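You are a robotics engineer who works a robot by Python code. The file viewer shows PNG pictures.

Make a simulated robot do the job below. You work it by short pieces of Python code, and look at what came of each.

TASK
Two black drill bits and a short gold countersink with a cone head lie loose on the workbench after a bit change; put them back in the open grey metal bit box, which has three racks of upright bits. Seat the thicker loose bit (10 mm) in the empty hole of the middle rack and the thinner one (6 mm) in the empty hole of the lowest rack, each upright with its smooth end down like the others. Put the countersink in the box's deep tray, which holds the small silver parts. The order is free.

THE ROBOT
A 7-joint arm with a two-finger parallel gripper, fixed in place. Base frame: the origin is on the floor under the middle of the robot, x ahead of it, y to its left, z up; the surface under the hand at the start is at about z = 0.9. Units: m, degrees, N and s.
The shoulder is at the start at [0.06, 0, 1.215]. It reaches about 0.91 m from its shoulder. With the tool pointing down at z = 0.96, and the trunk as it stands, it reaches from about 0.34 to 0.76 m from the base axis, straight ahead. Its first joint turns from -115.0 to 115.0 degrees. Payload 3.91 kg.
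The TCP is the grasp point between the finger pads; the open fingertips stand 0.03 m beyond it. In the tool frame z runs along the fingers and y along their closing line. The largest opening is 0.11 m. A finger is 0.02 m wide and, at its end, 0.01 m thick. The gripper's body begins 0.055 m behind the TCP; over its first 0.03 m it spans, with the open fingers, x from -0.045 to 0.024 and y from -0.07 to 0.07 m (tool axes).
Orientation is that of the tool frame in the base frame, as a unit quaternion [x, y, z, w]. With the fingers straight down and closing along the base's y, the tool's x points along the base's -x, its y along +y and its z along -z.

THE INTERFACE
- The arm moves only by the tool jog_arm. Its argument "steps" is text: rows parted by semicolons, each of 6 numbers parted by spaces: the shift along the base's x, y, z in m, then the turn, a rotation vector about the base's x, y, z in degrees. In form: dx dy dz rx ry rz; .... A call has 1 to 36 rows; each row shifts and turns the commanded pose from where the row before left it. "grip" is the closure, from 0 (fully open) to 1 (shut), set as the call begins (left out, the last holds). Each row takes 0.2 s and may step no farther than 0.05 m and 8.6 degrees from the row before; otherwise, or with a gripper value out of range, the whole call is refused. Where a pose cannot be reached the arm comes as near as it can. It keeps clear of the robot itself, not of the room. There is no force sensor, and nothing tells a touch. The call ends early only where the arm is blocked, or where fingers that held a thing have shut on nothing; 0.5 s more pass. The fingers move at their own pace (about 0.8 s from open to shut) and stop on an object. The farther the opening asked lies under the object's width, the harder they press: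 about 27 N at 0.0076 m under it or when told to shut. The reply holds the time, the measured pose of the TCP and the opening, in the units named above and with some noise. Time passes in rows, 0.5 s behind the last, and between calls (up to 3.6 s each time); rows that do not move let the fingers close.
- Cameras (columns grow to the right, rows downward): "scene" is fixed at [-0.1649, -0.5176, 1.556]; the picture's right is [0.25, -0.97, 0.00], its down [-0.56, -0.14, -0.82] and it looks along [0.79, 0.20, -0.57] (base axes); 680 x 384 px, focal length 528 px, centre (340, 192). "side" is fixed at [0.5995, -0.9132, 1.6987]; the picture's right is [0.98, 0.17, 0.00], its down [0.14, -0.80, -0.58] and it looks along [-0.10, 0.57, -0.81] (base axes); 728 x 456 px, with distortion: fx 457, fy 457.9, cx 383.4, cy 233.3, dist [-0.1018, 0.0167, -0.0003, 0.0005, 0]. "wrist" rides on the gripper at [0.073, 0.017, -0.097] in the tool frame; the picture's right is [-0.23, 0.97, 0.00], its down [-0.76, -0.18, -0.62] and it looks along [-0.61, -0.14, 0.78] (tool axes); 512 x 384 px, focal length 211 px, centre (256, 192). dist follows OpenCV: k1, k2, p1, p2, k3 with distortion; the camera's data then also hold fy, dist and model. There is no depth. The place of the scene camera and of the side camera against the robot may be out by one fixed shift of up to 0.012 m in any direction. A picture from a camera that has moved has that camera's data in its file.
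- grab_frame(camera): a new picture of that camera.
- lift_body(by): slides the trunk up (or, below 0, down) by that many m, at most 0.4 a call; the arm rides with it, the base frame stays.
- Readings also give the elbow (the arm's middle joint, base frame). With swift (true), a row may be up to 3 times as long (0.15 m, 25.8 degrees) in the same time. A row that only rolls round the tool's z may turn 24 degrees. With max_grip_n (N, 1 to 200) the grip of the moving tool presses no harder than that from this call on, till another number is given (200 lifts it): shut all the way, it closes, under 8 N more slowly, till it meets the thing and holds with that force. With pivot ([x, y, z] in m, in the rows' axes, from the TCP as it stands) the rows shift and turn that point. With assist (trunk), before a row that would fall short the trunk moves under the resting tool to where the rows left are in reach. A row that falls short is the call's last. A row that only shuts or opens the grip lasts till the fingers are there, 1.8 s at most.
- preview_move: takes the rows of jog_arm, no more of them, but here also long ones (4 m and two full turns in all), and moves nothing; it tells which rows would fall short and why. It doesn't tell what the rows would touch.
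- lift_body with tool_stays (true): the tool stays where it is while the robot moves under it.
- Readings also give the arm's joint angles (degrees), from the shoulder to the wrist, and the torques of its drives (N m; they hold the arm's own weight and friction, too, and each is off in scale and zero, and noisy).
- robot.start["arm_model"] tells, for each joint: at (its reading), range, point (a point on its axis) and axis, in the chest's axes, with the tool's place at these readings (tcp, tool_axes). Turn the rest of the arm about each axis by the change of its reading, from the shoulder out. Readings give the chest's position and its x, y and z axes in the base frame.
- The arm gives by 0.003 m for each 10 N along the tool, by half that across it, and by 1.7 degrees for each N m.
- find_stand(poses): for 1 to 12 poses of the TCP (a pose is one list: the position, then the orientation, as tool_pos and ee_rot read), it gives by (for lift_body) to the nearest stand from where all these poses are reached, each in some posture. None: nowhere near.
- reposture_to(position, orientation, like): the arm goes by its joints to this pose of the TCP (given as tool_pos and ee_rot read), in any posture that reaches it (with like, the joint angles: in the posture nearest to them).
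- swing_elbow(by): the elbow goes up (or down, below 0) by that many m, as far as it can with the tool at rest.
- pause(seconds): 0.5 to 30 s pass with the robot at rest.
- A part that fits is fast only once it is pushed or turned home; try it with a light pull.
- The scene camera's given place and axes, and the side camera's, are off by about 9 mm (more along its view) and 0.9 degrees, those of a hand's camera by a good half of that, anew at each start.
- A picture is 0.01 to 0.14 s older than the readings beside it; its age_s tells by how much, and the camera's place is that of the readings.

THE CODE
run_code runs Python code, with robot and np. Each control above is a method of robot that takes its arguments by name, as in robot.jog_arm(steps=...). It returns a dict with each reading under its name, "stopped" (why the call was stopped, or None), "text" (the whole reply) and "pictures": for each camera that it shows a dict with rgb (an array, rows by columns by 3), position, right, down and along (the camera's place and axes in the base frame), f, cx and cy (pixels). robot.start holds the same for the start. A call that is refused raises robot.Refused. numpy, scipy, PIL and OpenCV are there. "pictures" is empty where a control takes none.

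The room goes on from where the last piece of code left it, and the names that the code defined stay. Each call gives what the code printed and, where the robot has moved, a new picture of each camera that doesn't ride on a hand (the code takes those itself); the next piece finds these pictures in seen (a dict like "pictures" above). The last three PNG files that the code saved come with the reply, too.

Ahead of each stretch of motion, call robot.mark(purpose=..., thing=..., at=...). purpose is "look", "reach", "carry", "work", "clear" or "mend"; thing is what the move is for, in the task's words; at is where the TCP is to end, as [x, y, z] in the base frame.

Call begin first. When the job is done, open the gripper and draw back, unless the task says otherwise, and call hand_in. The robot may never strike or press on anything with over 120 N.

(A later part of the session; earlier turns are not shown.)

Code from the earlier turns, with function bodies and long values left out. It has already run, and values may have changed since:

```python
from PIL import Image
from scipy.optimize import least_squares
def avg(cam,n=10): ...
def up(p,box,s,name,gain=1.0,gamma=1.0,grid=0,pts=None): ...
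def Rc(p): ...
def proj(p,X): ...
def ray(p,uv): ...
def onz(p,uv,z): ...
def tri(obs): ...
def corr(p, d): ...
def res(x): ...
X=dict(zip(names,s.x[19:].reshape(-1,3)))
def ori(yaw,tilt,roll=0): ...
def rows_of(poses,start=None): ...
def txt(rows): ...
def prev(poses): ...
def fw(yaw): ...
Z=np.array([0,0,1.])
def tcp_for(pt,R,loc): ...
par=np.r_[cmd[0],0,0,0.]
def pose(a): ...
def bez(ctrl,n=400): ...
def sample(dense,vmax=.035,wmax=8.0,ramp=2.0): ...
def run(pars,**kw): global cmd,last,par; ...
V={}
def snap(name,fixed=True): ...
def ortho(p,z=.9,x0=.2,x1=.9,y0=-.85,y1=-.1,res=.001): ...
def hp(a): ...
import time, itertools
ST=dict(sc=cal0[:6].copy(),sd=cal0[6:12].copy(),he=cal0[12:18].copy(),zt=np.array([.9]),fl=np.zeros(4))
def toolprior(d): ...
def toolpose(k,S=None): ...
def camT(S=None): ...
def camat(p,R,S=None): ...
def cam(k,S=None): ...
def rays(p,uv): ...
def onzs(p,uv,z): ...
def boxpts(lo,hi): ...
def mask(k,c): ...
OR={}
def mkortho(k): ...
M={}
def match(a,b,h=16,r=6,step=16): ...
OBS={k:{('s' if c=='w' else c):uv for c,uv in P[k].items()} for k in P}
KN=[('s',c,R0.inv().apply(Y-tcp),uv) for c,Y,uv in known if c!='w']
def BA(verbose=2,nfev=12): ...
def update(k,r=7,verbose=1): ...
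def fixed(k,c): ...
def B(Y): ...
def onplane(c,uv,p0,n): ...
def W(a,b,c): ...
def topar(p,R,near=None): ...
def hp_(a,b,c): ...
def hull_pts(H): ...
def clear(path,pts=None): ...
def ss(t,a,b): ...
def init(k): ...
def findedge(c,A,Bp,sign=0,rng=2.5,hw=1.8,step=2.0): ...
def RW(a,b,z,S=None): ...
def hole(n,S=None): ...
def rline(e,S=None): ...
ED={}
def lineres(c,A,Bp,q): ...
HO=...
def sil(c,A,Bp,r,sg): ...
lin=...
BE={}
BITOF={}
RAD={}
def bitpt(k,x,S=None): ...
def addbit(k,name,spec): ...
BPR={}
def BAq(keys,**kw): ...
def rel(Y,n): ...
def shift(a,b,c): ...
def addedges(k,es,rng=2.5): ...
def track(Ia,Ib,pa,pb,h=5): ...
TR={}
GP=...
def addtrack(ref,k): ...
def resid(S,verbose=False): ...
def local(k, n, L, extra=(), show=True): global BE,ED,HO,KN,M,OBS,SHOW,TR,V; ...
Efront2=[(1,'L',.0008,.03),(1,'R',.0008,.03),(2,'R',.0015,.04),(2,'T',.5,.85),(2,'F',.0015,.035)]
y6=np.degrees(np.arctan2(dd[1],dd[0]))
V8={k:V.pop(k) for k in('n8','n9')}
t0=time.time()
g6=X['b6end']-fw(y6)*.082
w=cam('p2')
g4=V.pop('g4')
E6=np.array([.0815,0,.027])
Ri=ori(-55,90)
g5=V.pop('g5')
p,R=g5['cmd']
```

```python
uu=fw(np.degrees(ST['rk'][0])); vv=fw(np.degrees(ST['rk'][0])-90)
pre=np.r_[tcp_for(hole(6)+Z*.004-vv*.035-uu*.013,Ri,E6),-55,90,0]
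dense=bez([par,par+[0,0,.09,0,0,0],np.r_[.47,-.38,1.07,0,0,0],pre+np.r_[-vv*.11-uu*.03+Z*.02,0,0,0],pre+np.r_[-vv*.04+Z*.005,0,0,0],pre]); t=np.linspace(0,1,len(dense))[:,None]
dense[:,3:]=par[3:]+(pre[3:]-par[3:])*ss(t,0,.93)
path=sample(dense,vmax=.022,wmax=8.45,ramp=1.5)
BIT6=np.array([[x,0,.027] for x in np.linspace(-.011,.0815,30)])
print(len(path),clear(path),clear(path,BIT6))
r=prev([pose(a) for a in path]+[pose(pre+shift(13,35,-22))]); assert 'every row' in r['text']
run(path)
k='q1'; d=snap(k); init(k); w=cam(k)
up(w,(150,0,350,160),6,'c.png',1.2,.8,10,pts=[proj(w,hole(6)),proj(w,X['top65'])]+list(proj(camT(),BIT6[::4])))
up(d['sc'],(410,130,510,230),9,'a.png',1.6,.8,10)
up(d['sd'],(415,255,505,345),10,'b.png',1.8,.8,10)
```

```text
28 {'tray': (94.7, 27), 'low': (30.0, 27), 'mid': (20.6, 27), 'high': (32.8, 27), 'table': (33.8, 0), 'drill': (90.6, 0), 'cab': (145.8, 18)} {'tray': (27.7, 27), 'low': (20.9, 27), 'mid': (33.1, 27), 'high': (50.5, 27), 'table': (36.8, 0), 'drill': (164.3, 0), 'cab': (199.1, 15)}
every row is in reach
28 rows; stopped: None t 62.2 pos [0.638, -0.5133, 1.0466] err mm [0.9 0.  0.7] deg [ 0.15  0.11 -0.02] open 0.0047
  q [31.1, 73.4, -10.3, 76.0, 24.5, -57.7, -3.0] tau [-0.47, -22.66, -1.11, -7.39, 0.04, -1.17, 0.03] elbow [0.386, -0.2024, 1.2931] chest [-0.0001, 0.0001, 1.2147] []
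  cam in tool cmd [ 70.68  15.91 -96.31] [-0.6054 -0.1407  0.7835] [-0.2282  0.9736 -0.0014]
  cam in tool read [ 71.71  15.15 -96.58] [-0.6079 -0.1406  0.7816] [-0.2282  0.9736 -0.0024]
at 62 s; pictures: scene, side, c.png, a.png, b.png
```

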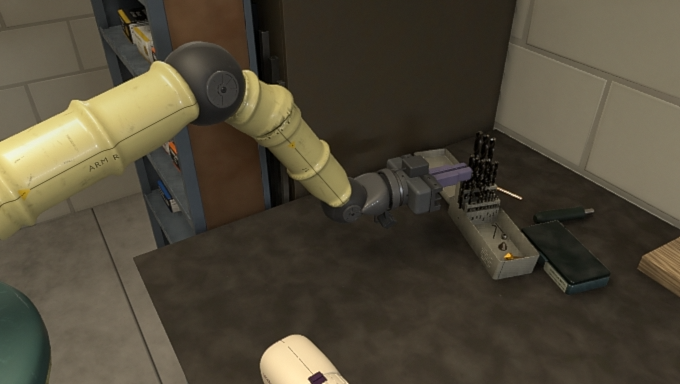

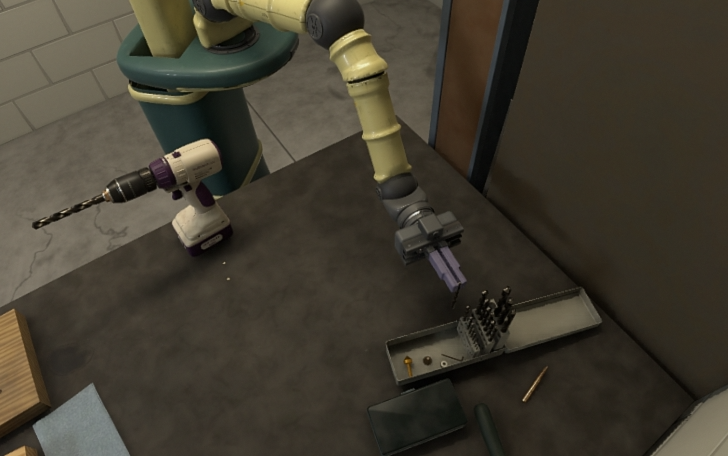

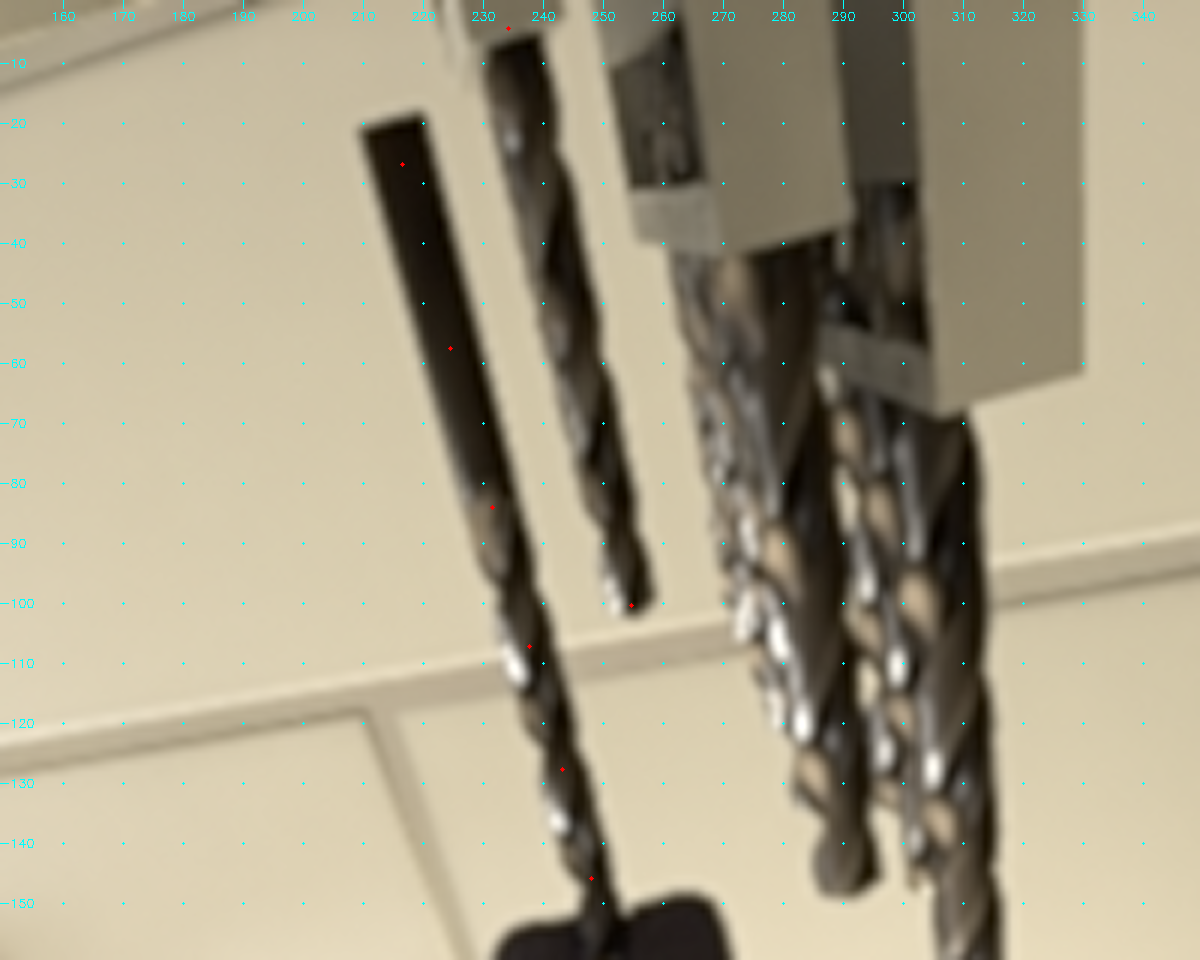

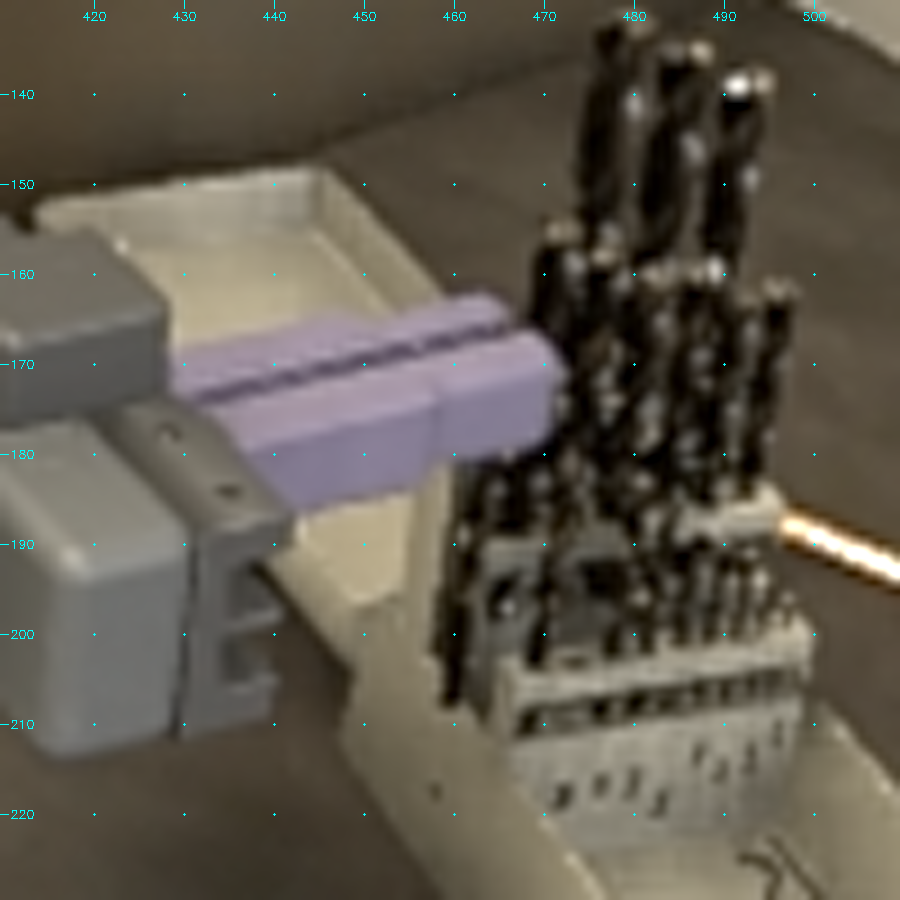

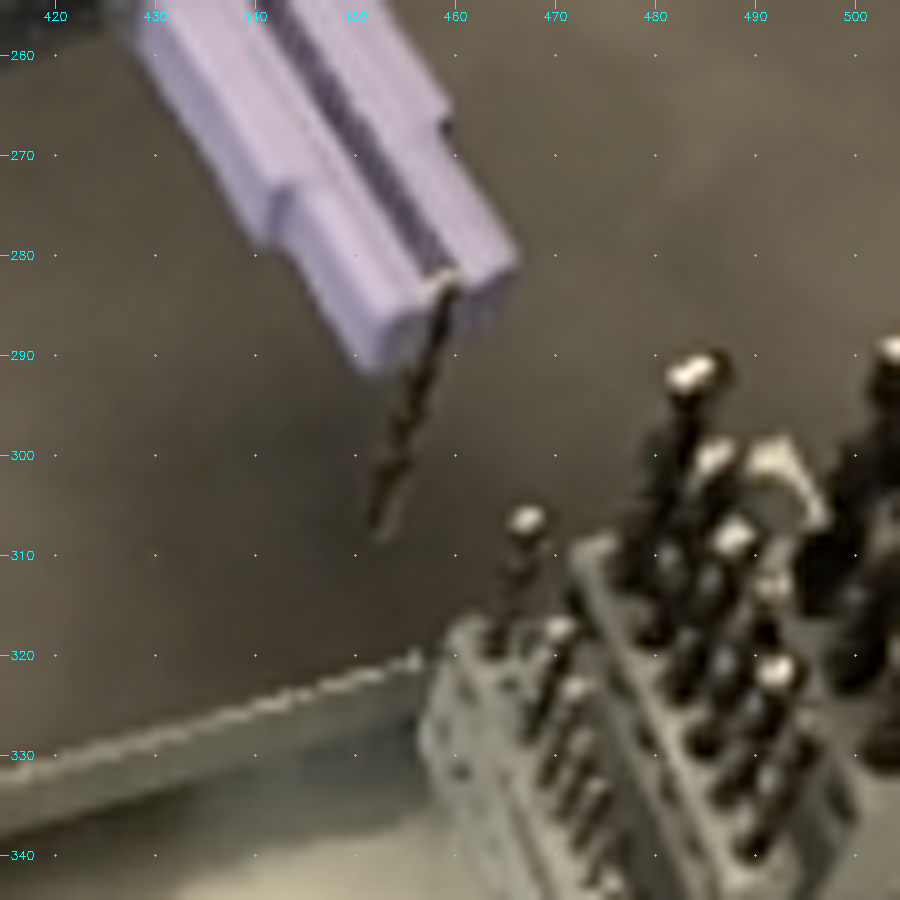

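```python
k='q1'
E6f=[(1,'F',.001,.03),(1,'R',.006,.03),(1,'L',.006,.018),(2,'L',.007,.045),(2,'R',.0015,.045),(2,'T',0,.85),(1,'T',0,.6)]
addedges(k,E6f,2.5)
ST['B6']=np.array([0,.027,0,.027]); BPR['B6']=(ST['B6'].copy(),np.array([.0002,.0004,.0004,.001])); RAD['B6']=.00295
addbit(k,'B6',[('w',.056,.08,(1,-1)),('sc',.071,.079,(1,-1))])
GPall={a:list(b) for a,b in GP.items()}
GP={a:b[4:] for a,b in GPall.items()}; print(addtrack('n3',k),addtrack('n7',k)); GP=GPall
OBS['top65'][k]=(254.8,101.7)
SHOW=[k]; BAq([k],nfev=6)
print('end',rel(bitpt(k,.0813),6),'grasp',rel(bitpt(k,0),6)); print('top65',rel(X['top65'],6),[rel(bitpt(j,.0805),10) for j in('n5','n6','n7')])
ct=camT(); ct['flt']=V[k]['w']['flt']; q=findedge(ct,np.array([.0813,-.002,.027]),np.array([.0813,.002,.027]),step=1); print('L',[np.round(onplane(ct,x,[0,0,.0245],Z)[0]*1e3,2) for x in q])
def comp(k,cn,bgk,x0,x1):
    c=cam(cn); a,b=proj(c,bitpt(k,x0)),proj(c,bitpt(k,x1)); t=(b-a)/np.linalg.norm(b-a); n=np.array([t[1],-t[0]])
    rp=abs((proj(c,sil(c,bitpt(k,x0),bitpt(k,x1),RAD[BITOF[k]],1)[0])-a)@n)
    g=np.stack(np.meshgrid(np.arange(int(b[0])-15,int(b[0])+15),np.arange(int(a[1])-5,int(b[1])+5)),-1).reshape(-1,2)
    s=(g-a)@t; e=(g-a)@n; ok=(s>0)&(s<np.linalg.norm(b-a))&(abs(e)<rp+2.5); g,e=g[ok],e[ok]
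    I=lin(V[k][cn])[g[:,1],g[:,0]]; Bg=lin(V[bgk][cn])[g[:,1],g[:,0]]
    from scipy.special import ndtr
    def f(x):
        al=ndtr((e-x[0]+rp)/x[3])-ndtr((e-x[0]-rp)/x[3]); return (Bg*x[1]*(1-al)+al*x[2]-I)/Bg.mean()
    r=least_squares(f,[0,.8,.002,.5],loss='soft_l1',f_scale=.05); return np.round(r.x,3),round(r.fun.std(),3),n
print(comp(k,'sc','p1',.056,.079),comp('n3','sc','s',.046,.076))
up(cam(k),(190,0,350,100),7,'c.png',1.2,.8,10,pts=np.vstack([q for e,q in ED[k]]+[b[4] for b in BE[k] if b[0]=='w'])[::2])
```

```text
5 6

fing [ 0.3  0.9  0.  -0.5  0.7  0.6  0.   0.1 -0.7  0.1  0.1 -0.1  0.2  0.4]
q1 (1, 'F') 36 -0.02 0.06 | q1 (1, 'R') 20 -0.15 0.07 | q1 (1, 'L') 26 0.10 0.03 | q1 (2, 'L') 53 0.08 0.16 | q1 (2, 'R') 56 0.03 0.07 | q1 (2, 'T') 11 -0.54 0.04 | q1 (1, 'T') 7 0.67 0.11 | hole 10 m4 [-0.01  0.01] | hole 10 sd [ 0.09 -0.04] | hole 10 sc [-0.1   0.06] | hole 10 m1 [0.01 0.05] | hole 6 m4 [0.12 0.46] | hole 6 m9 [0.58 0.11] | hole 6 sd [0.02 0.16] | hole 6 sc [ 0.13 -0.05] | 
bit q1 w 1 29 [-0.11  0.02] 0.06 | 
bit q1 w -1 29 [0.07 0.01] 0.04 | 
bit q1 sc 1 4 [3.36 2.59] 0.70 | 
bit q1 sc -1 4 [-1.75 -0.17] 0.61 | sc [ 0.04 -0.06] sd [-0.14  0.05] sd [-0.09  0.06] sd [0.05 0.1 ] sd [0.03 0.12] sc [0.03 0.04] sc [ 0.87 -0.39] sd [ 0.56 -0.22] sd [-0.2  -0.06] sd [ 0.05 -0.29] sd [0.01 0.12] sc [-13.59  -1.23  16.93   0.14  11.59  14.9 ] +- [0.7 0.4 1.3 0.3 0.7 0.4]
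sd [-3.42 -1.97 -1.76 -3.31 -2.46 -4.69] +- [0.6 0.5 2.1 0.4 0.7 0.6]
he [  2.33   0.04  -5.04  -2.36  -1.49 -15.47] +- [0.1 0.2 0.2 0.5 0.7 0.6]
zt [900.37] +- [0.3]
fl [ 0.24 -1.08 -0.44  0.  ] +- [0.6 1.2 2.2 4. ]
rk [467.81 142.36   4.69 960.32 163.84   6.41 980.31 185.74   7.93 999.52   1.09  66.6    8.48  16.29] +- [3.  0.2 0.  0.2 0.2 0.  0.2 0.2 0.  0.2 0.5 2.5 0.5 0.5]
B10 [-0.08 24.93  0.05 25.54] +- [0.1 0.4 0.1 0.4]
Tq1 [ 0.82 -0.69  0.64  0.32  0.44  1.51] +- [0.2 0.2 0.2 1.7 1.  1. ]
B6 [ 0.02 27.02 -0.06 28.07] +- [0.2 0.4 0.2 0.8]

end [-12.41 -33.03   4.88] grasp [-12.46 -34.06  86.18]
top65 [-0.53 -9.36 52.27] [array([-0.13,  0.27,  1.89]), array([ 0.31,  0.62, -2.2 ]), array([  0.26,   0.14, -24.69])]
L [np.float64(81.17), np.float64(81.18), np.float64(81.18), np.float64(81.19), np.float64(81.21), np.float64(81.2), np.float64(81.16), np.float64(81.15), np.float64(81.16)]
(array([-0.597,  0.543,  0.   ,  0.318]), np.float64(0.092), array([0.9899, 0.1417])) (array([0.002, 1.023, 0.004, 0.229]), np.float64(0.097), array([0.9918, 0.1281]))
at 62 s; pictures: c.png
```

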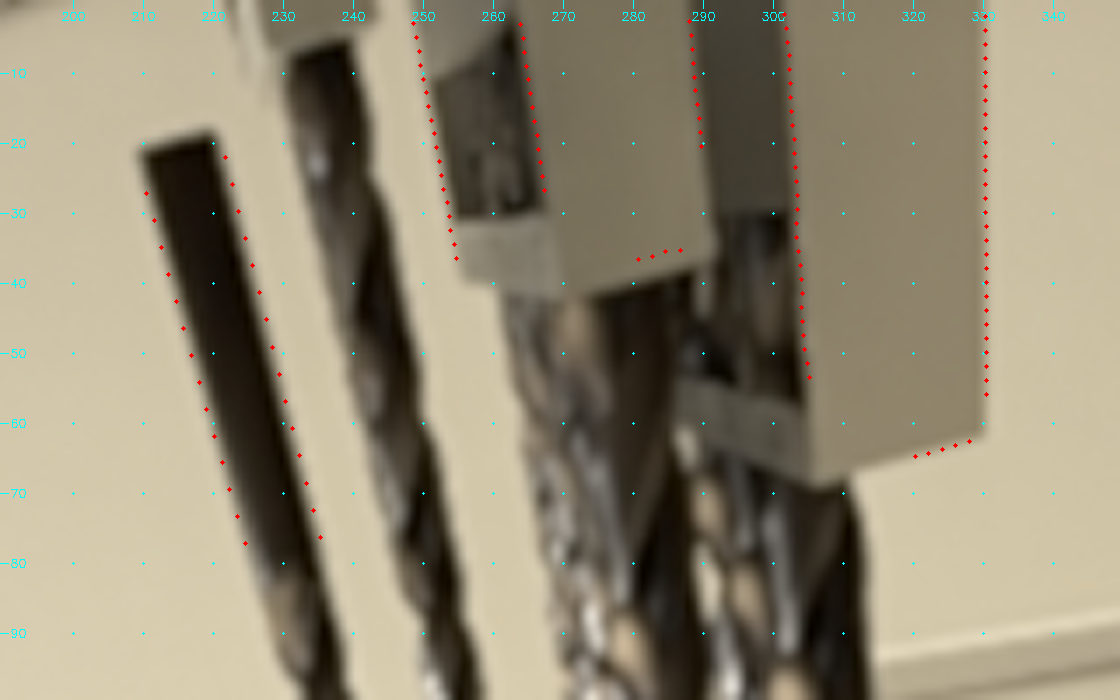

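```python
E6f=E6f[:-1]; ED[k]=[x for x in ED[k] if x[0][:2]!=(1,'T')]; BE[k]=[b for b in BE[k] if b[0]=='w']
BPR['B6']=(np.array([0,.027,0,.027]),np.array([.0002,.0003,.0004,.0005]))
BAq([k],nfev=6)
print('end',rel(bitpt(k,.0812),6),'grasp',rel(bitpt(k,0),6)); print('top65',rel(X['top65'],6),[rel(bitpt(j,.0805),10) for j in('n5','n6','n7')])
print(comp(k,'sc','p1',.056,.079),comp(k,'sc','n3',.056,.079),comp(k,'sc','n5',.056,.079),comp(k,'sc','n3',.066,.08),comp('n3','sc','s',.046,.076),sep='\n')
tp=onz(cam('sd'),(458.3,282.2),bitpt(k,-.0105)[2]); print('tip',rel(tp,6))
up(fixed(k,'sc'),(445,180,480,215),24,'a.png',1.8,.8,5,pts=[proj(cam('sc'),bitpt(k,x)) for x in np.linspace(.03,.0812,7)])
```

```text
fing [ 0.2  0.9 -0.1 -0.5  0.7  0.5  0.1  0.  -0.7  0.1  0.1 -0.2  0.2  0.3]
q1 (1, 'F') 36 -0.04 0.06 | q1 (1, 'R') 20 -0.14 0.07 | q1 (1, 'L') 26 0.14 0.03 | q1 (2, 'L') 53 0.02 0.17 | q1 (2, 'R') 56 0.01 0.07 | q1 (2, 'T') 11 -0.02 0.04 | hole 10 m4 [0.02 0.11] | hole 10 sd [ 0.08 -0.1 ] | hole 10 sc [-0.12  0.01] | hole 10 m1 [0.03 0.1 ] | hole 6 m4 [0.11 0.38] | hole 6 m9 [0.61 0.11] | hole 6 sd [0.04 0.15] | hole 6 sc [ 0.1  -0.06] | 
bit q1 w 1 29 [-0.13 -0.02] 0.05 | 
bit q1 w -1 29 [0.09 0.05] 0.04 | sc [-0.06 -0.02] sd [-0.16  0.03] sd [-0.1   0.01] sd [0.04 0.09] sd [0.02 0.11] sc [-0.11  0.17] sc [ 0.78 -0.25] sd [ 0.52 -0.21] sd [-0.24 -0.04] sd [ 0.03 -0.31] sd [-0.01  0.16] sc [-13.29  -1.24  17.1    0.22  11.15  14.65] +- [0.7 0.4 1.3 0.3 0.7 0.4]
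sd [-3.31 -2.22 -1.25 -3.39 -2.67 -5.1 ] +- [0.6 0.5 2.1 0.5 0.7 0.6]
he [  2.27   0.11  -5.15  -2.25  -1.02 -15.79] +- [0.1 0.2 0.2 0.5 0.7 0.6]
zt [900.57] +- [0.3]
fl [ 0.16 -1.27 -0.92 -0.  ] +- [0.6 1.2 2.2 4. ]
rk [471.13 142.39   4.68 960.51 163.81   6.4  980.65 185.65   7.93 999.33   1.35  69.16   8.75  16.56] +- [2.6 0.2 0.  0.2 0.2 0.  0.2 0.2 0.  0.2 0.5 2.2 0.5 0.5]
B10 [-0.08 24.88  0.04 25.29] +- [0.1 0.4 0.1 0.4]
Tq1 [ 0.79 -0.59  0.31  1.66  1.06  1.04] +- [0.2 0.2 0.2 1.4 1.  1. ]
B6 [ 0.02 27.02  0.03 27.14] +- [0.2 0.3 0.1 0.5]

end [-12.41 -34.03   4.43] grasp [-12.42 -34.    85.63]
top65 [-0.54 -9.29 52.07] [array([-0.15,  0.32,  1.46]), array([ 0.29,  0.69, -2.6 ]), array([  0.24,   0.37, -24.85])]
(array([-0.139,  0.593,  0.001,  0.287]), np.float64(0.108), array([0.9879, 0.1551]))
(array([-0.289,  0.573,  0.001,  0.002]), np.float64(0.363), array([0.9879, 0.1551]))
(array([-0.424,  0.594,  0.   ,  0.317]), np.float64(0.648), array([0.9879, 0.1551]))
(array([-0.044,  1.097,  0.   ,  0.352]), np.float64(0.303), array([0.9879, 0.1551]))
(array([-0.012,  1.028,  0.004,  0.247]), np.float64(0.098), array([0.9915, 0.1303]))
tip [-13.96 -35.06  96.13]
at 62 s; pictures: a.png
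```

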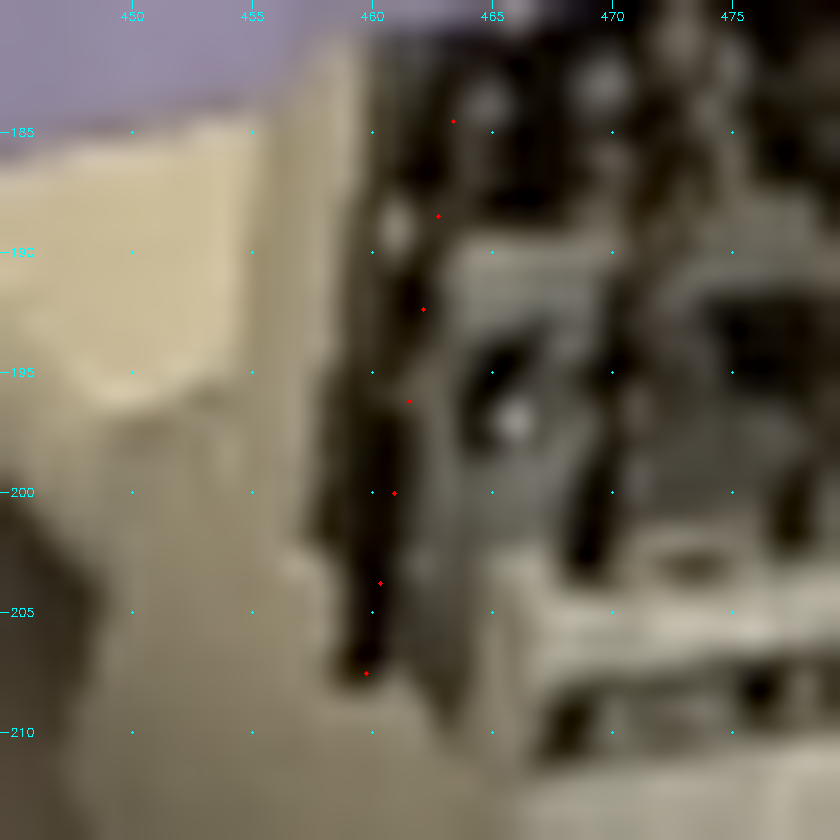

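```python
uu=fw(np.degrees(ST['rk'][0])); vv=fw(np.degrees(ST['rk'][0])-90)
ctrl=[(0,0,0),(0,25,0),(0,35,0),(4,35,-1),(12.4,34.8,-2)]
dn=bez([np.r_[c,0,0,0] for c in ctrl]); print('closest to neighbours',np.linalg.norm(dn[:,:2]-[12.4,24.7],axis=1).min()-6.25,np.linalg.norm(dn[:,:2]-[12.4,42.7],axis=1).min()-5.75)
run(sample(bez([par+shift(*c) for c in ctrl]),vmax=.007,ramp=2))
k='q2'; d=snap(k); init(k); w=cam(k)
E6f=[(1,'F',.001,.03),(1,'R',.006,.03),(1,'L',.006,.018),(2,'L',.007,.045),(2,'R',.0015,.045),(2,'T',.2,.85)]
addedges(k,E6f,3.5); BITOF[k]='B6'; BE[k]=[]; print(addtrack('q1',k)); local(k,6,.0812)
up(cam(k),(170,0,350,130),7,'c.png',1.2,.8,10,pts=np.vstack([q for e,q in ED[k]])[::2])
up(fixed(k,'sc'),(450,160,500,215),16,'a.png',1.8,.8,5,pts=[proj(cam('sc'),bitpt(k,x)) for x in np.linspace(.03,.0812,4)])
up(fixed(k,'sd'),(450,290,500,335),18,'b.png',1.8,.8,5,pts=[proj(cam('sd'),bitpt(k,x)) for x in np.linspace(.03,.0812,4)])
```

```text
closest to neighbours 3.849999999999998 2.1478069403184383
9 rows; stopped: None t 64.3 pos [0.6659, -0.5384, 1.0443] err mm [1.9 0.3 0.4] deg [ 0.22  0.07 -0.09] open 0.0047
  q [32.2, 77.9, -10.4, 63.6, 26.5, -50.5, -6.6] tau [-0.26, -23.43, -1.32, -7.84, 0.0, -1.15, -0.08] elbow [0.3846, -0.2108, 1.2604] chest [-0.0, 0.0, 1.2147] []
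  cam in tool cmd [ 71.68  18.5  -96.43] [-0.604  -0.1399  0.7847] [-0.2285  0.9736 -0.0023]
  cam in tool read [ 72.49  16.5  -97.05] [-0.6072 -0.138   0.7826] [-0.2273  0.9739 -0.0046]
11

fing [ 0.2  0.9 -0.1 -0.5  0.7  0.5  0.1  0.  -0.7  0.1  0.1 -0.2  0.2  0.3]
q2 (1, 'F') 48 0.11 0.12 | q2 (1, 'R') 33 -0.20 0.07 | q2 (1, 'L') 36 0.39 0.61 | q2 (2, 'L') 73 -0.09 0.15 | q2 (2, 'R') 76 0.02 0.04 | q2 (2, 'T') 11 -0.02 0.04 | sc [ 0.05 -0.06] sc [ 0.08 -0.05] sc [-1.38  0.43] sd [ 0.1  -0.07] sd [-0.16  0.08] sd [ 0.05 -0.01] sd [-0.03 -0.04] sd [0.18 0.03] sd [-0.   0.2] sd [0.61 0.89] sd [-0.03 -0.31] 
 q2 [array([ 1.47,  0.37, -0.18,  3.52,  0.42,  0.94])] 
end [1.14 0.11 1.91] grasp [ 1.01  0.25 83.11]
at 64 s; pictures: scene, side, c.png, a.png, b.png
```

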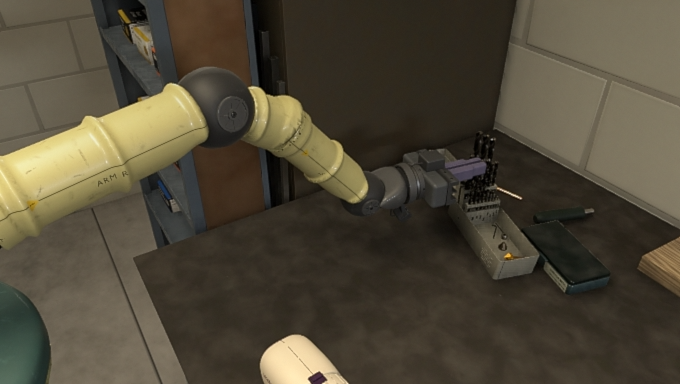

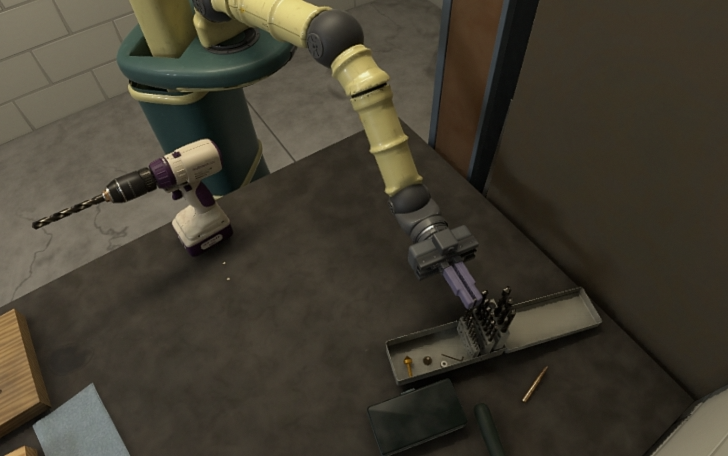

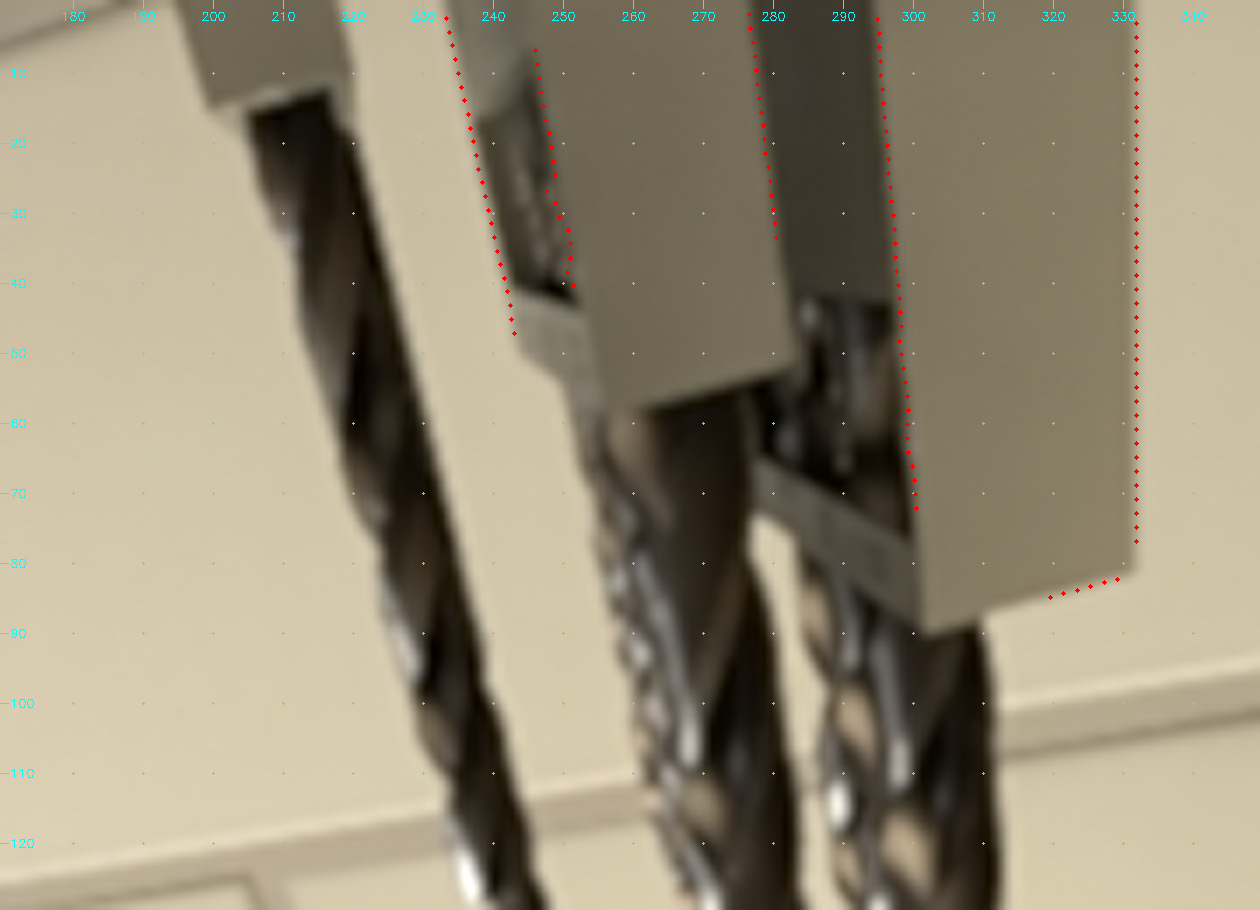

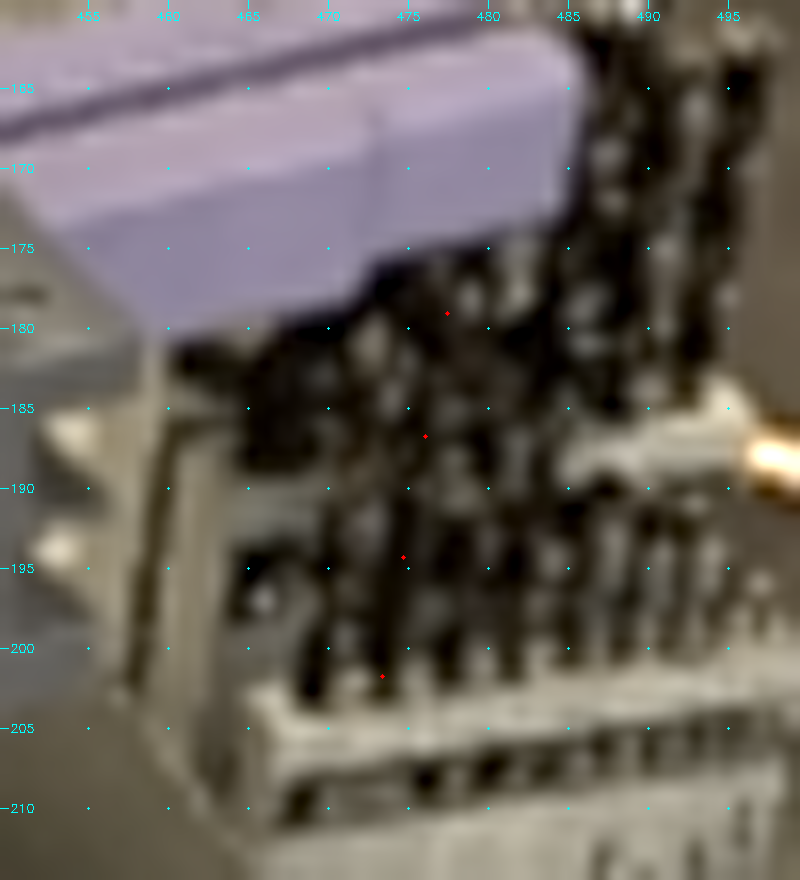

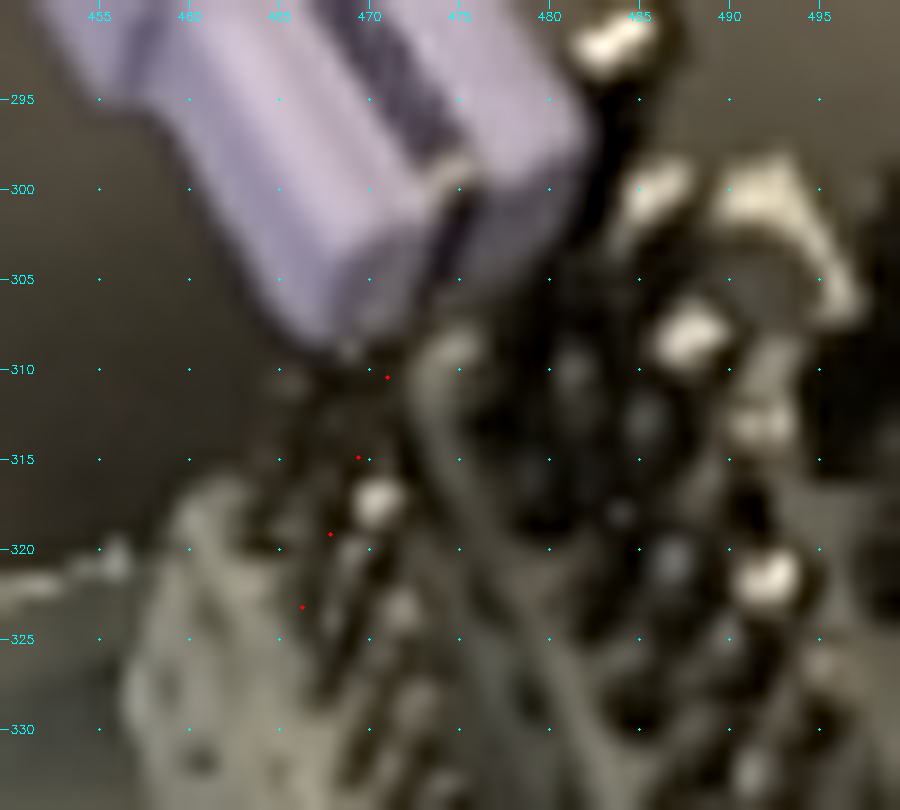

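```python
E6f=[(0,'L',.0008,.012),(0,'R',.0008,.012),(1,'F',.001,.03),(1,'R',.006,.03),(2,'L',.007,.045),(2,'R',.0015,.045),(2,'T',.2,.85)]
addedges(k,E6f,2.5); addbit(k,'B6',[('w',.056,.079,(-1,))]); local(k,6,.0812)
e=rel(bitpt(k,.0812),6); assert abs(e[0]-1.1)<.4 and abs(e[1])<.8
run([par+shift(-e[0],.15-e[1],-.9)])
k='q3'; d=snap(k); ST['T'+k]=ST['Tq2'].copy(); addedges(k,E6f,3.5); BITOF[k]='B6'; BE[k]=[]; print(addtrack('q2',k)); local(k,6,.0812)
up(cam(k),(170,0,290,70),9,'c.png',1.2,.8,10,pts=np.vstack([q for e,q in ED[k]])[::2])
```

```text
fing [ 0.2  0.9 -0.1 -0.5  0.7  0.5  0.1  0.  -0.7  0.1  0.1 -0.2  0.2  0.3]
q2 (0, 'L') 13 -0.21 0.04 | q2 (0, 'R') 6 0.23 0.01 | q2 (1, 'F') 49 0.13 0.12 | q2 (1, 'R') 35 -0.10 0.07 | q2 (2, 'L') 74 -0.03 0.14 | q2 (2, 'R') 78 0.03 0.05 | q2 (2, 'T') 11 -0.01 0.04 | 
bit q2 w -1 28 [0.11 0.13] 0.04 | sc [ 0.03 -0.04] sc [ 0.1  -0.07] sc [-1.37  0.43] sd [ 0.07 -0.09] sd [-0.19  0.05] sd [ 0.02 -0.03] sd [-0.06 -0.07] sd [0.15 0.02] sd [-0.05  0.18] sd [0.57 0.87] sd [-0.07 -0.33] 
 q2 [array([ 1.4 ,  0.41, -0.18,  3.83,  1.13,  1.57])] 
end [ 1.08 -0.01  1.89] grasp [ 0.99  0.19 83.09]
1 rows; stopped: None t 64.8 pos [0.6627, -0.5388, 1.0417] err mm [-0.4  0.5 -1.3] deg [0.26 0.14 0.09] open 0.0047
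  q [32.3, 77.9, -10.4, 64.0, 26.3, -50.7, -6.3] tau [0.07, -24.16, -1.67, -8.19, -0.02, -1.11, 0.02] elbow [0.3839, -0.2152, 1.2644] chest [-0.0001, 0.0, 1.2147] []
  cam in tool cmd [ 72.98  16.42 -98.17] [-0.6007 -0.1428  0.7867] [-0.2285  0.9736  0.0022]
  cam in tool read [ 72.2   16.53 -97.14] [-0.6048 -0.1437  0.7834] [-0.228   0.9737  0.0027]
19

fing [ 0.2  0.9 -0.1 -0.5  0.7  0.5  0.1  0.  -0.7  0.1  0.1 -0.2  0.2  0.3]
q3 (0, 'L') 15 -0.31 0.04 | q3 (0, 'R') 8 0.17 0.07 | q3 (1, 'F') 50 0.09 0.15 | q3 (1, 'R') 37 -0.11 0.08 | q3 (2, 'L') 76 -0.07 0.16 | q3 (2, 'R') 79 0.03 0.21 | q3 (2, 'T') 11 0.09 0.05 | sc [ 0.09 -0.11] sc [ 0.2  -0.01] sc [0.15 0.04] sc [0.16 0.03] sc [ 0.14 -0.06] sc [-0.11  0.34] sc [ 0.09 -0.02] sc [ 0.84 -0.16] sd [-0.25  0.08] sd [-0.4  -0.04] sd [-0.27  0.04] sd [-0.32  0.12] sd [ 0.09 -0.15] sd [ 0.04 -0.11] sd [-0.1   0.05] sd [-0.26 -0.07] sd [-0.24 -0.19] sd [-0.17 -0.06] sd [-0.23 -0.08] 
 q3 [array([ 0.68,  0.8 ,  0.12, -1.44,  4.3 ,  0.99])] 
end [-0.91 -0.26  1.36] grasp [-0.57 -0.33 82.56]
at 65 s; pictures: scene, side, c.png
```

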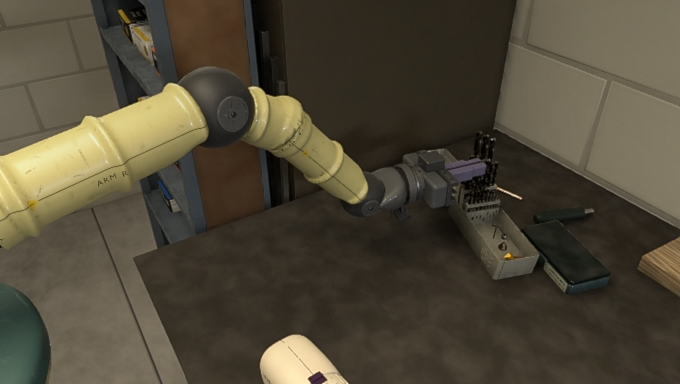

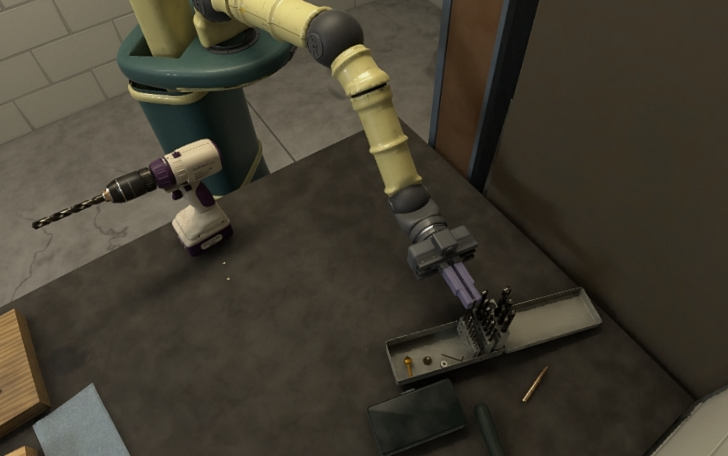

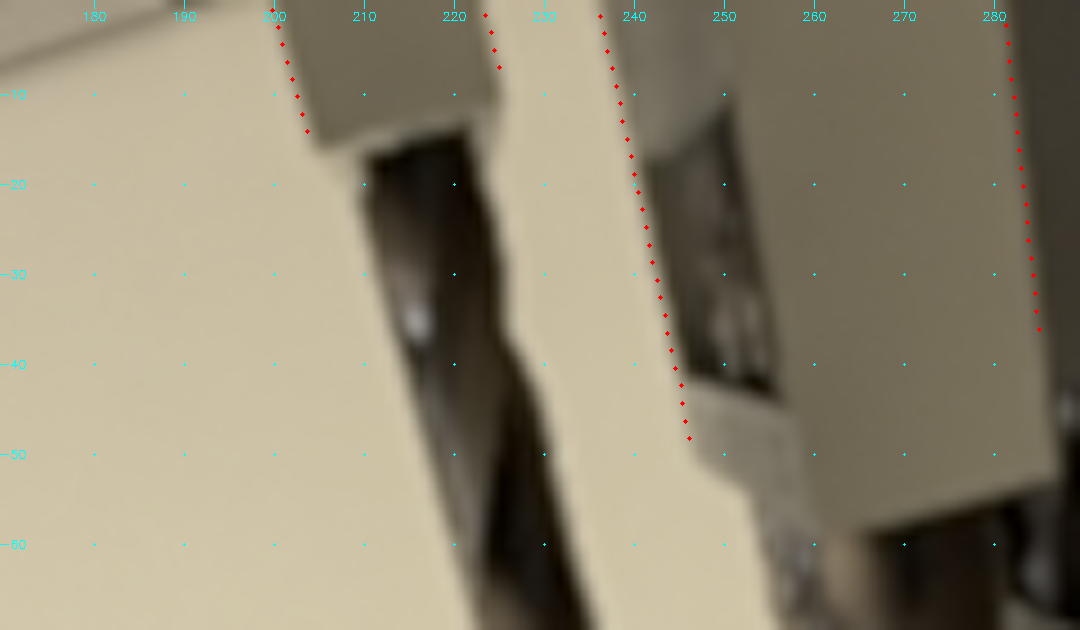

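```python
k='q4'; d=snap(k); ST['T'+k]=ST['Tq3'].copy(); addedges(k,E6f,3.5); addbit(k,'B6',[('w',.056,.079,(1,))]); print(addtrack('q2',k)); local(k,6,.0812)
print([V[j][c]['age_s'] for j in('q2','q3','q4') for c in('w','sc','sd')])
Ia,Ib=lin(V['q2']['w']),lin(V['q4']['w'])
Image.fromarray(V['q4']['w']['rgb']).resize((1024,768)).save('a.png')
for e_,q in ED[k]:
    x=lineres(cam(k),*rline(e_),q); print(e_[:2],np.round(np.polyval(np.polyfit(np.linspace(0,1,len(x)),x,1),[0,1]),2))
```

```text
cam in tool cmd [ 72.98  16.42 -98.17] [-0.6007 -0.1428  0.7867] [-0.2285  0.9736  0.0022]
  cam in tool read [ 72.2   16.53 -97.14] [-0.6048 -0.1437  0.7834] [-0.228   0.9737  0.0027]
19

fing [ 0.2  0.9 -0.1 -0.5  0.7  0.5  0.1  0.  -0.7  0.1  0.1 -0.2  0.2  0.3]
q4 (0, 'L') 13 -0.33 0.04 | q4 (0, 'R') 7 0.17 0.06 | q4 (1, 'F') 49 0.09 0.15 | q4 (1, 'R') 36 -0.11 0.08 | q4 (2, 'L') 75 -0.07 0.15 | q4 (2, 'R') 78 0.03 0.21 | q4 (2, 'T') 11 0.09 0.05 | 
bit q4 w 1 28 [-0.04  0.14] 0.08 | sc [ 0.1 -0.1] sc [ 0.2  -0.02] sc [0.13 0.04] sc [0.17 0.04] sc [ 0.15 -0.06] sc [-0.1   0.33] sc [ 0.08 -0.03] sc [ 0.85 -0.17] sd [-0.25  0.07] sd [-0.4  -0.04] sd [-0.27  0.04] sd [-0.32  0.13] sd [ 0.09 -0.15] sd [ 0.02 -0.11] sd [-0.08  0.04] sd [-0.26 -0.07] sd [-0.23 -0.2 ] sd [-0.17 -0.06] sd [-0.22 -0.08] 
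 q4 [array([ 0.69,  0.79,  0.12, -1.46,  4.3 ,  0.97])] 
end [-0.9  -0.25  1.36] grasp [-0.57 -0.32 82.56]
[0.037, 0.084, 0.087, 0.037, 0.117, 0.12, 0.037, 0.117, 0.12]
(0, 'L') [-0.32 -0.33]
(0, 'R') [0.12 0.23]
(1, 'F') [-0.13  0.3 ]
(1, 'R') [-0.2  -0.02]
(2, 'L') [-0.2   0.05]
(2, 'R') [-0.31  0.38]
(2, 'T') [0.03 0.16]
at 65 s; pictures: a.png
```

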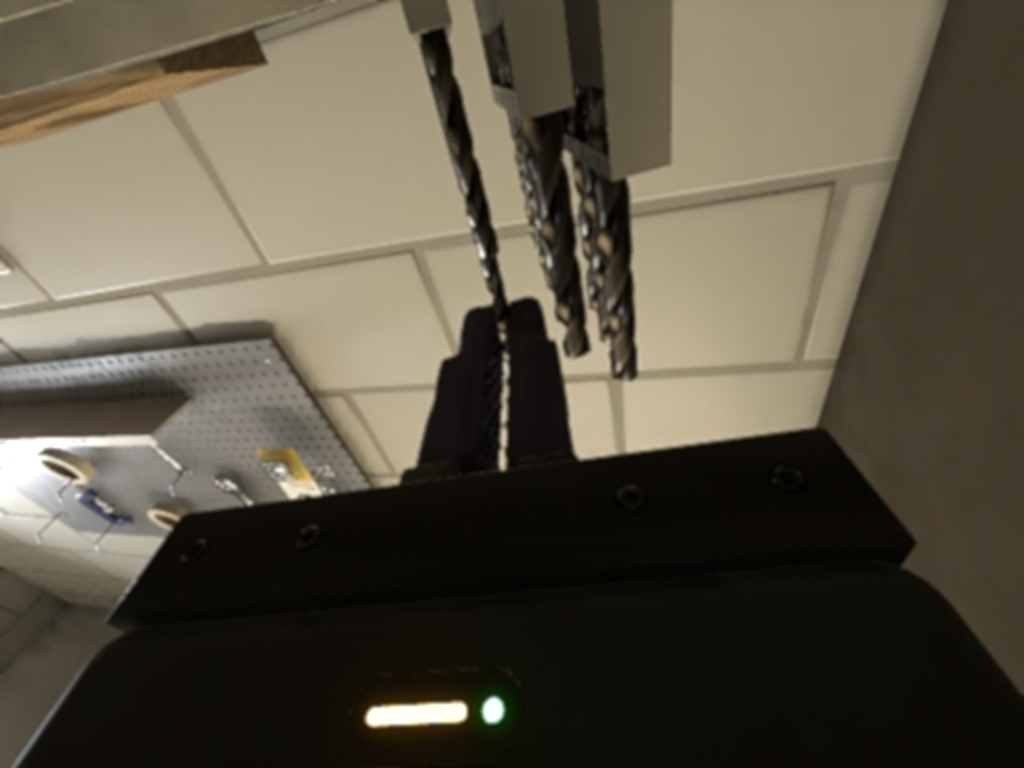

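```python
Ia,Ib=lin(V['q2']['w']),lin(V['q4']['w'])
far=[(207,126),(416,92),(80,150),(134,170),(403,180),(125,30),(30,232),(143,232),(307,188),(132,145),(20,152),(82,260),(447,82),(80,35)]
for nm,pts in (('body',[(315,248),(394,239),(154,268),(412,215),(262,150),(94,257)]),('far',far),('rack',[(330,80),(300,86),(243,45),(255,55),(282,50),(286,175),(310,186),(201,13)])):
    o=[track(Ia,Ib,np.array(q,float),np.array(q,float)+(.01 if nm!='rack' else np.array([2.5,.5]))) for q in pts]
    print(nm,[(q,tuple(np.round(b-q,2).tolist()),round(float(n),3)) for q,(b,n) in zip(pts,o)])
    if nm=='far': FB=np.array([b for b,n in o])
ca=cam('q2'); dirs=rays(ca,np.array(far,float)); Yf=ca['position']+dirs*(.42/(dirs@fw(-45)))[:,None]
print(np.round(proj(cam('q4'),Yf)-FB,2))
for cn,pts in (('sc',[(536,257),(495,276),(482,217),(494,210)]),('sd',[(388,343),(398,381),(580,290),(598,320),(474,349)])):
    print(cn,[np.round(track(lin(V['q2'][cn]),lin(V['q4'][cn]),np.array(q,float),np.array(q,float)+.01)[0]-q,2) for q in pts])
```

```text
body [((315, 248), (-0.06, 0.03), 0.996), ((394, 239), (-0.04, 0.01), 0.994), ((154, 268), (0.02, -0.01), 0.998), ((412, 215), (0.26, 0.09), 0.997), ((262, 150), (0.01, -0.01), 1.0), ((94, 257), (-0.03, -0.09), 0.998)]
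far [((207, 126), (0.89, 0.05), 0.996), ((416, 92), (0.63, 0.23), 0.993), ((80, 150), (0.9, -0.06), 1.0), ((134, 170), (0.9, -0.0), 0.998), ((403, 180), (0.63, 0.17), 0.999), ((125, 30), (1.7, 0.36), 0.998), ((30, 232), (0.92, -0.03), 0.999), ((143, 232), (0.61, 0.15), 0.975), ((307, 188), (1.94, -0.12), 0.983), ((132, 145), (0.12, 0.12), 0.981), ((20, 152), (0.86, -0.1), 1.0), ((82, 260), (0.23, -0.19), 0.994), ((447, 82), (0.76, 0.46), 0.999), ((80, 35), (2.11, 0.18), 0.999)]
rack [((330, 80), (3.43, 0.53), 1.0), ((300, 86), (3.6, 0.35), 0.998), ((243, 45), (3.04, 0.67), 0.999), ((255, 55), (3.16, 0.43), 0.976), ((282, 50), (3.69, 1.02), 0.992), ((286, 175), (2.77, -0.26), 0.998), ((310, 186), (2.03, -0.09), 0.995), ((201, 13), (5.46, 1.13), 0.998)]
[[-0.44 -0.77]
 [-0.3   0.34]
 [-1.1  -1.32]
 [-0.96 -1.07]
 [-0.97  0.02]
 [-0.88 -1.78]
 [-1.95 -1.4 ]
 [-1.04 -1.15]
 [-1.97 -0.16]
 [-0.02 -1.24]
 [-1.51 -1.58]
 [-1.1  -1.02]
 [-0.53  0.32]
 [-1.6  -1.91]]
sc [array([-0., -0.]), array([ 0.01, -0.01]), array([-0.01,  0.01]), array([ 0.01, -0.01])]
sd [array([-0.,  0.]), array([-0.01,  0.01]), array([ 0., -0.]), array([0.  , 0.01]), array([-0.05,  0.01])]
at 65 s; pictures: none, as the robot has not moved
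```

```python
def local(k,n,L,extra=(),show=True):
    global V,M,OBS,ED,BE,TR,HO,KN,SHOW
    keep=(V,M,OBS,ED,BE,TR,HO,KN)
    keys=['T'+k]+list(extra); idx=np.cumsum([len(ST[q]) for q in keys])[:-1]; x0=np.concatenate([ST[q] for q in keys])
    un=lambda x:{**ST,**dict(zip(keys,np.split(x0+x*1e-3,idx)))}
    try:
        M={};OBS={};HO={};KN=[];ED={k:ED[k]};BE={k:BE[k]};TR={a:b for a,b in TR.items() if a[1]==k}; SHOW=[k]
        def f(x):
            r=resid(un(x)); return np.sign(r)*np.sqrt(2*(np.sqrt(1+r*r)-1))
        s=least_squares(f,np.zeros(len(x0)),ftol=1e-12,xtol=1e-10); ST.update(un(s.x))
        if show: resid(ST,1)
    finally: V,M,OBS,ED,BE,TR,HO,KN=keep
    print('\n',k,[np.round(ST[q]*1e3,2) for q in keys],'end',rel(bitpt(k,L),n),'grasp',rel(bitpt(k,0),n))
local('q2',6,.0812,show=False); local('q4',6,.0812)
for j in ('n3','n4','n5','n6','n7','q1','q2','q4'):
    p,R=V[j]['cmd']; n=10 if j[0]=='n' else 6; L=.0805 if n==10 else .0812
    print(j,'cmd',rel(p+R.apply([L,0,.025 if n==10 else .027]),n),'is',rel(bitpt(j,L),n))
```

```text
q2 [array([ 1.4 ,  0.39, -0.17,  4.11,  1.24,  1.75])] end [ 1.08 -0.02  1.89] grasp [ 0.98  0.2  83.09]

fing [ 0.2  0.9 -0.1 -0.5  0.7  0.5  0.1  0.  -0.7  0.1  0.1 -0.2  0.2  0.3]
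q4 (0, 'L') 13 -0.32 0.04 | q4 (0, 'R') 7 0.17 0.06 | q4 (1, 'F') 49 0.09 0.15 | q4 (1, 'R') 36 -0.12 0.08 | q4 (2, 'L') 75 -0.09 0.15 | q4 (2, 'R') 78 0.02 0.20 | q4 (2, 'T') 11 0.09 0.05 | 
bit q4 w 1 28 [-0.04  0.14] 0.08 | sc [ 0.1  -0.09] sc [ 0.2  -0.01] sc [0.13 0.04] sc [0.17 0.04] sc [ 0.15 -0.07] sc [-0.11  0.32] sc [ 0.07 -0.05] sc [ 0.86 -0.19] sd [-0.25  0.08] sd [-0.4  -0.04] sd [-0.27  0.04] sd [-0.31  0.14] sd [ 0.1  -0.15] sd [ 0.03 -0.11] sd [-0.07  0.04] sd [-0.25 -0.08] sd [-0.21 -0.22] sd [-0.14 -0.07] sd [-0.2  -0.08] 
 q4 [array([ 0.69,  0.78,  0.13, -0.83,  4.57,  0.89])] end [-0.9  -0.28  1.35] grasp [-0.57 -0.3  82.55]
n3 cmd [ -0.35 -34.8    3.99] is [  0.04 -32.9    5.03]
n4 cmd [-0.35 -1.31  1.69] is [-1.18 -1.56  2.63]
n5 cmd [0.84 0.5  0.69] is [-0.15  0.32  1.46]
n6 cmd [ 1.    0.51 -3.31] is [ 0.29  0.69 -2.6 ]
n7 cmd [  0.75   0.2  -25.31] is [  0.24   0.37 -24.85]
q1 cmd [-12.9  -34.89   4.17] is [-12.41 -34.03   4.43]
q2 cmd [-0.51 -0.09  2.17] is [ 1.08 -0.02  1.89]
q4 cmd [-1.59  0.06  1.27] is [-0.9  -0.28  1.35]
at 65 s; pictures: none, as the robot has not moved
```

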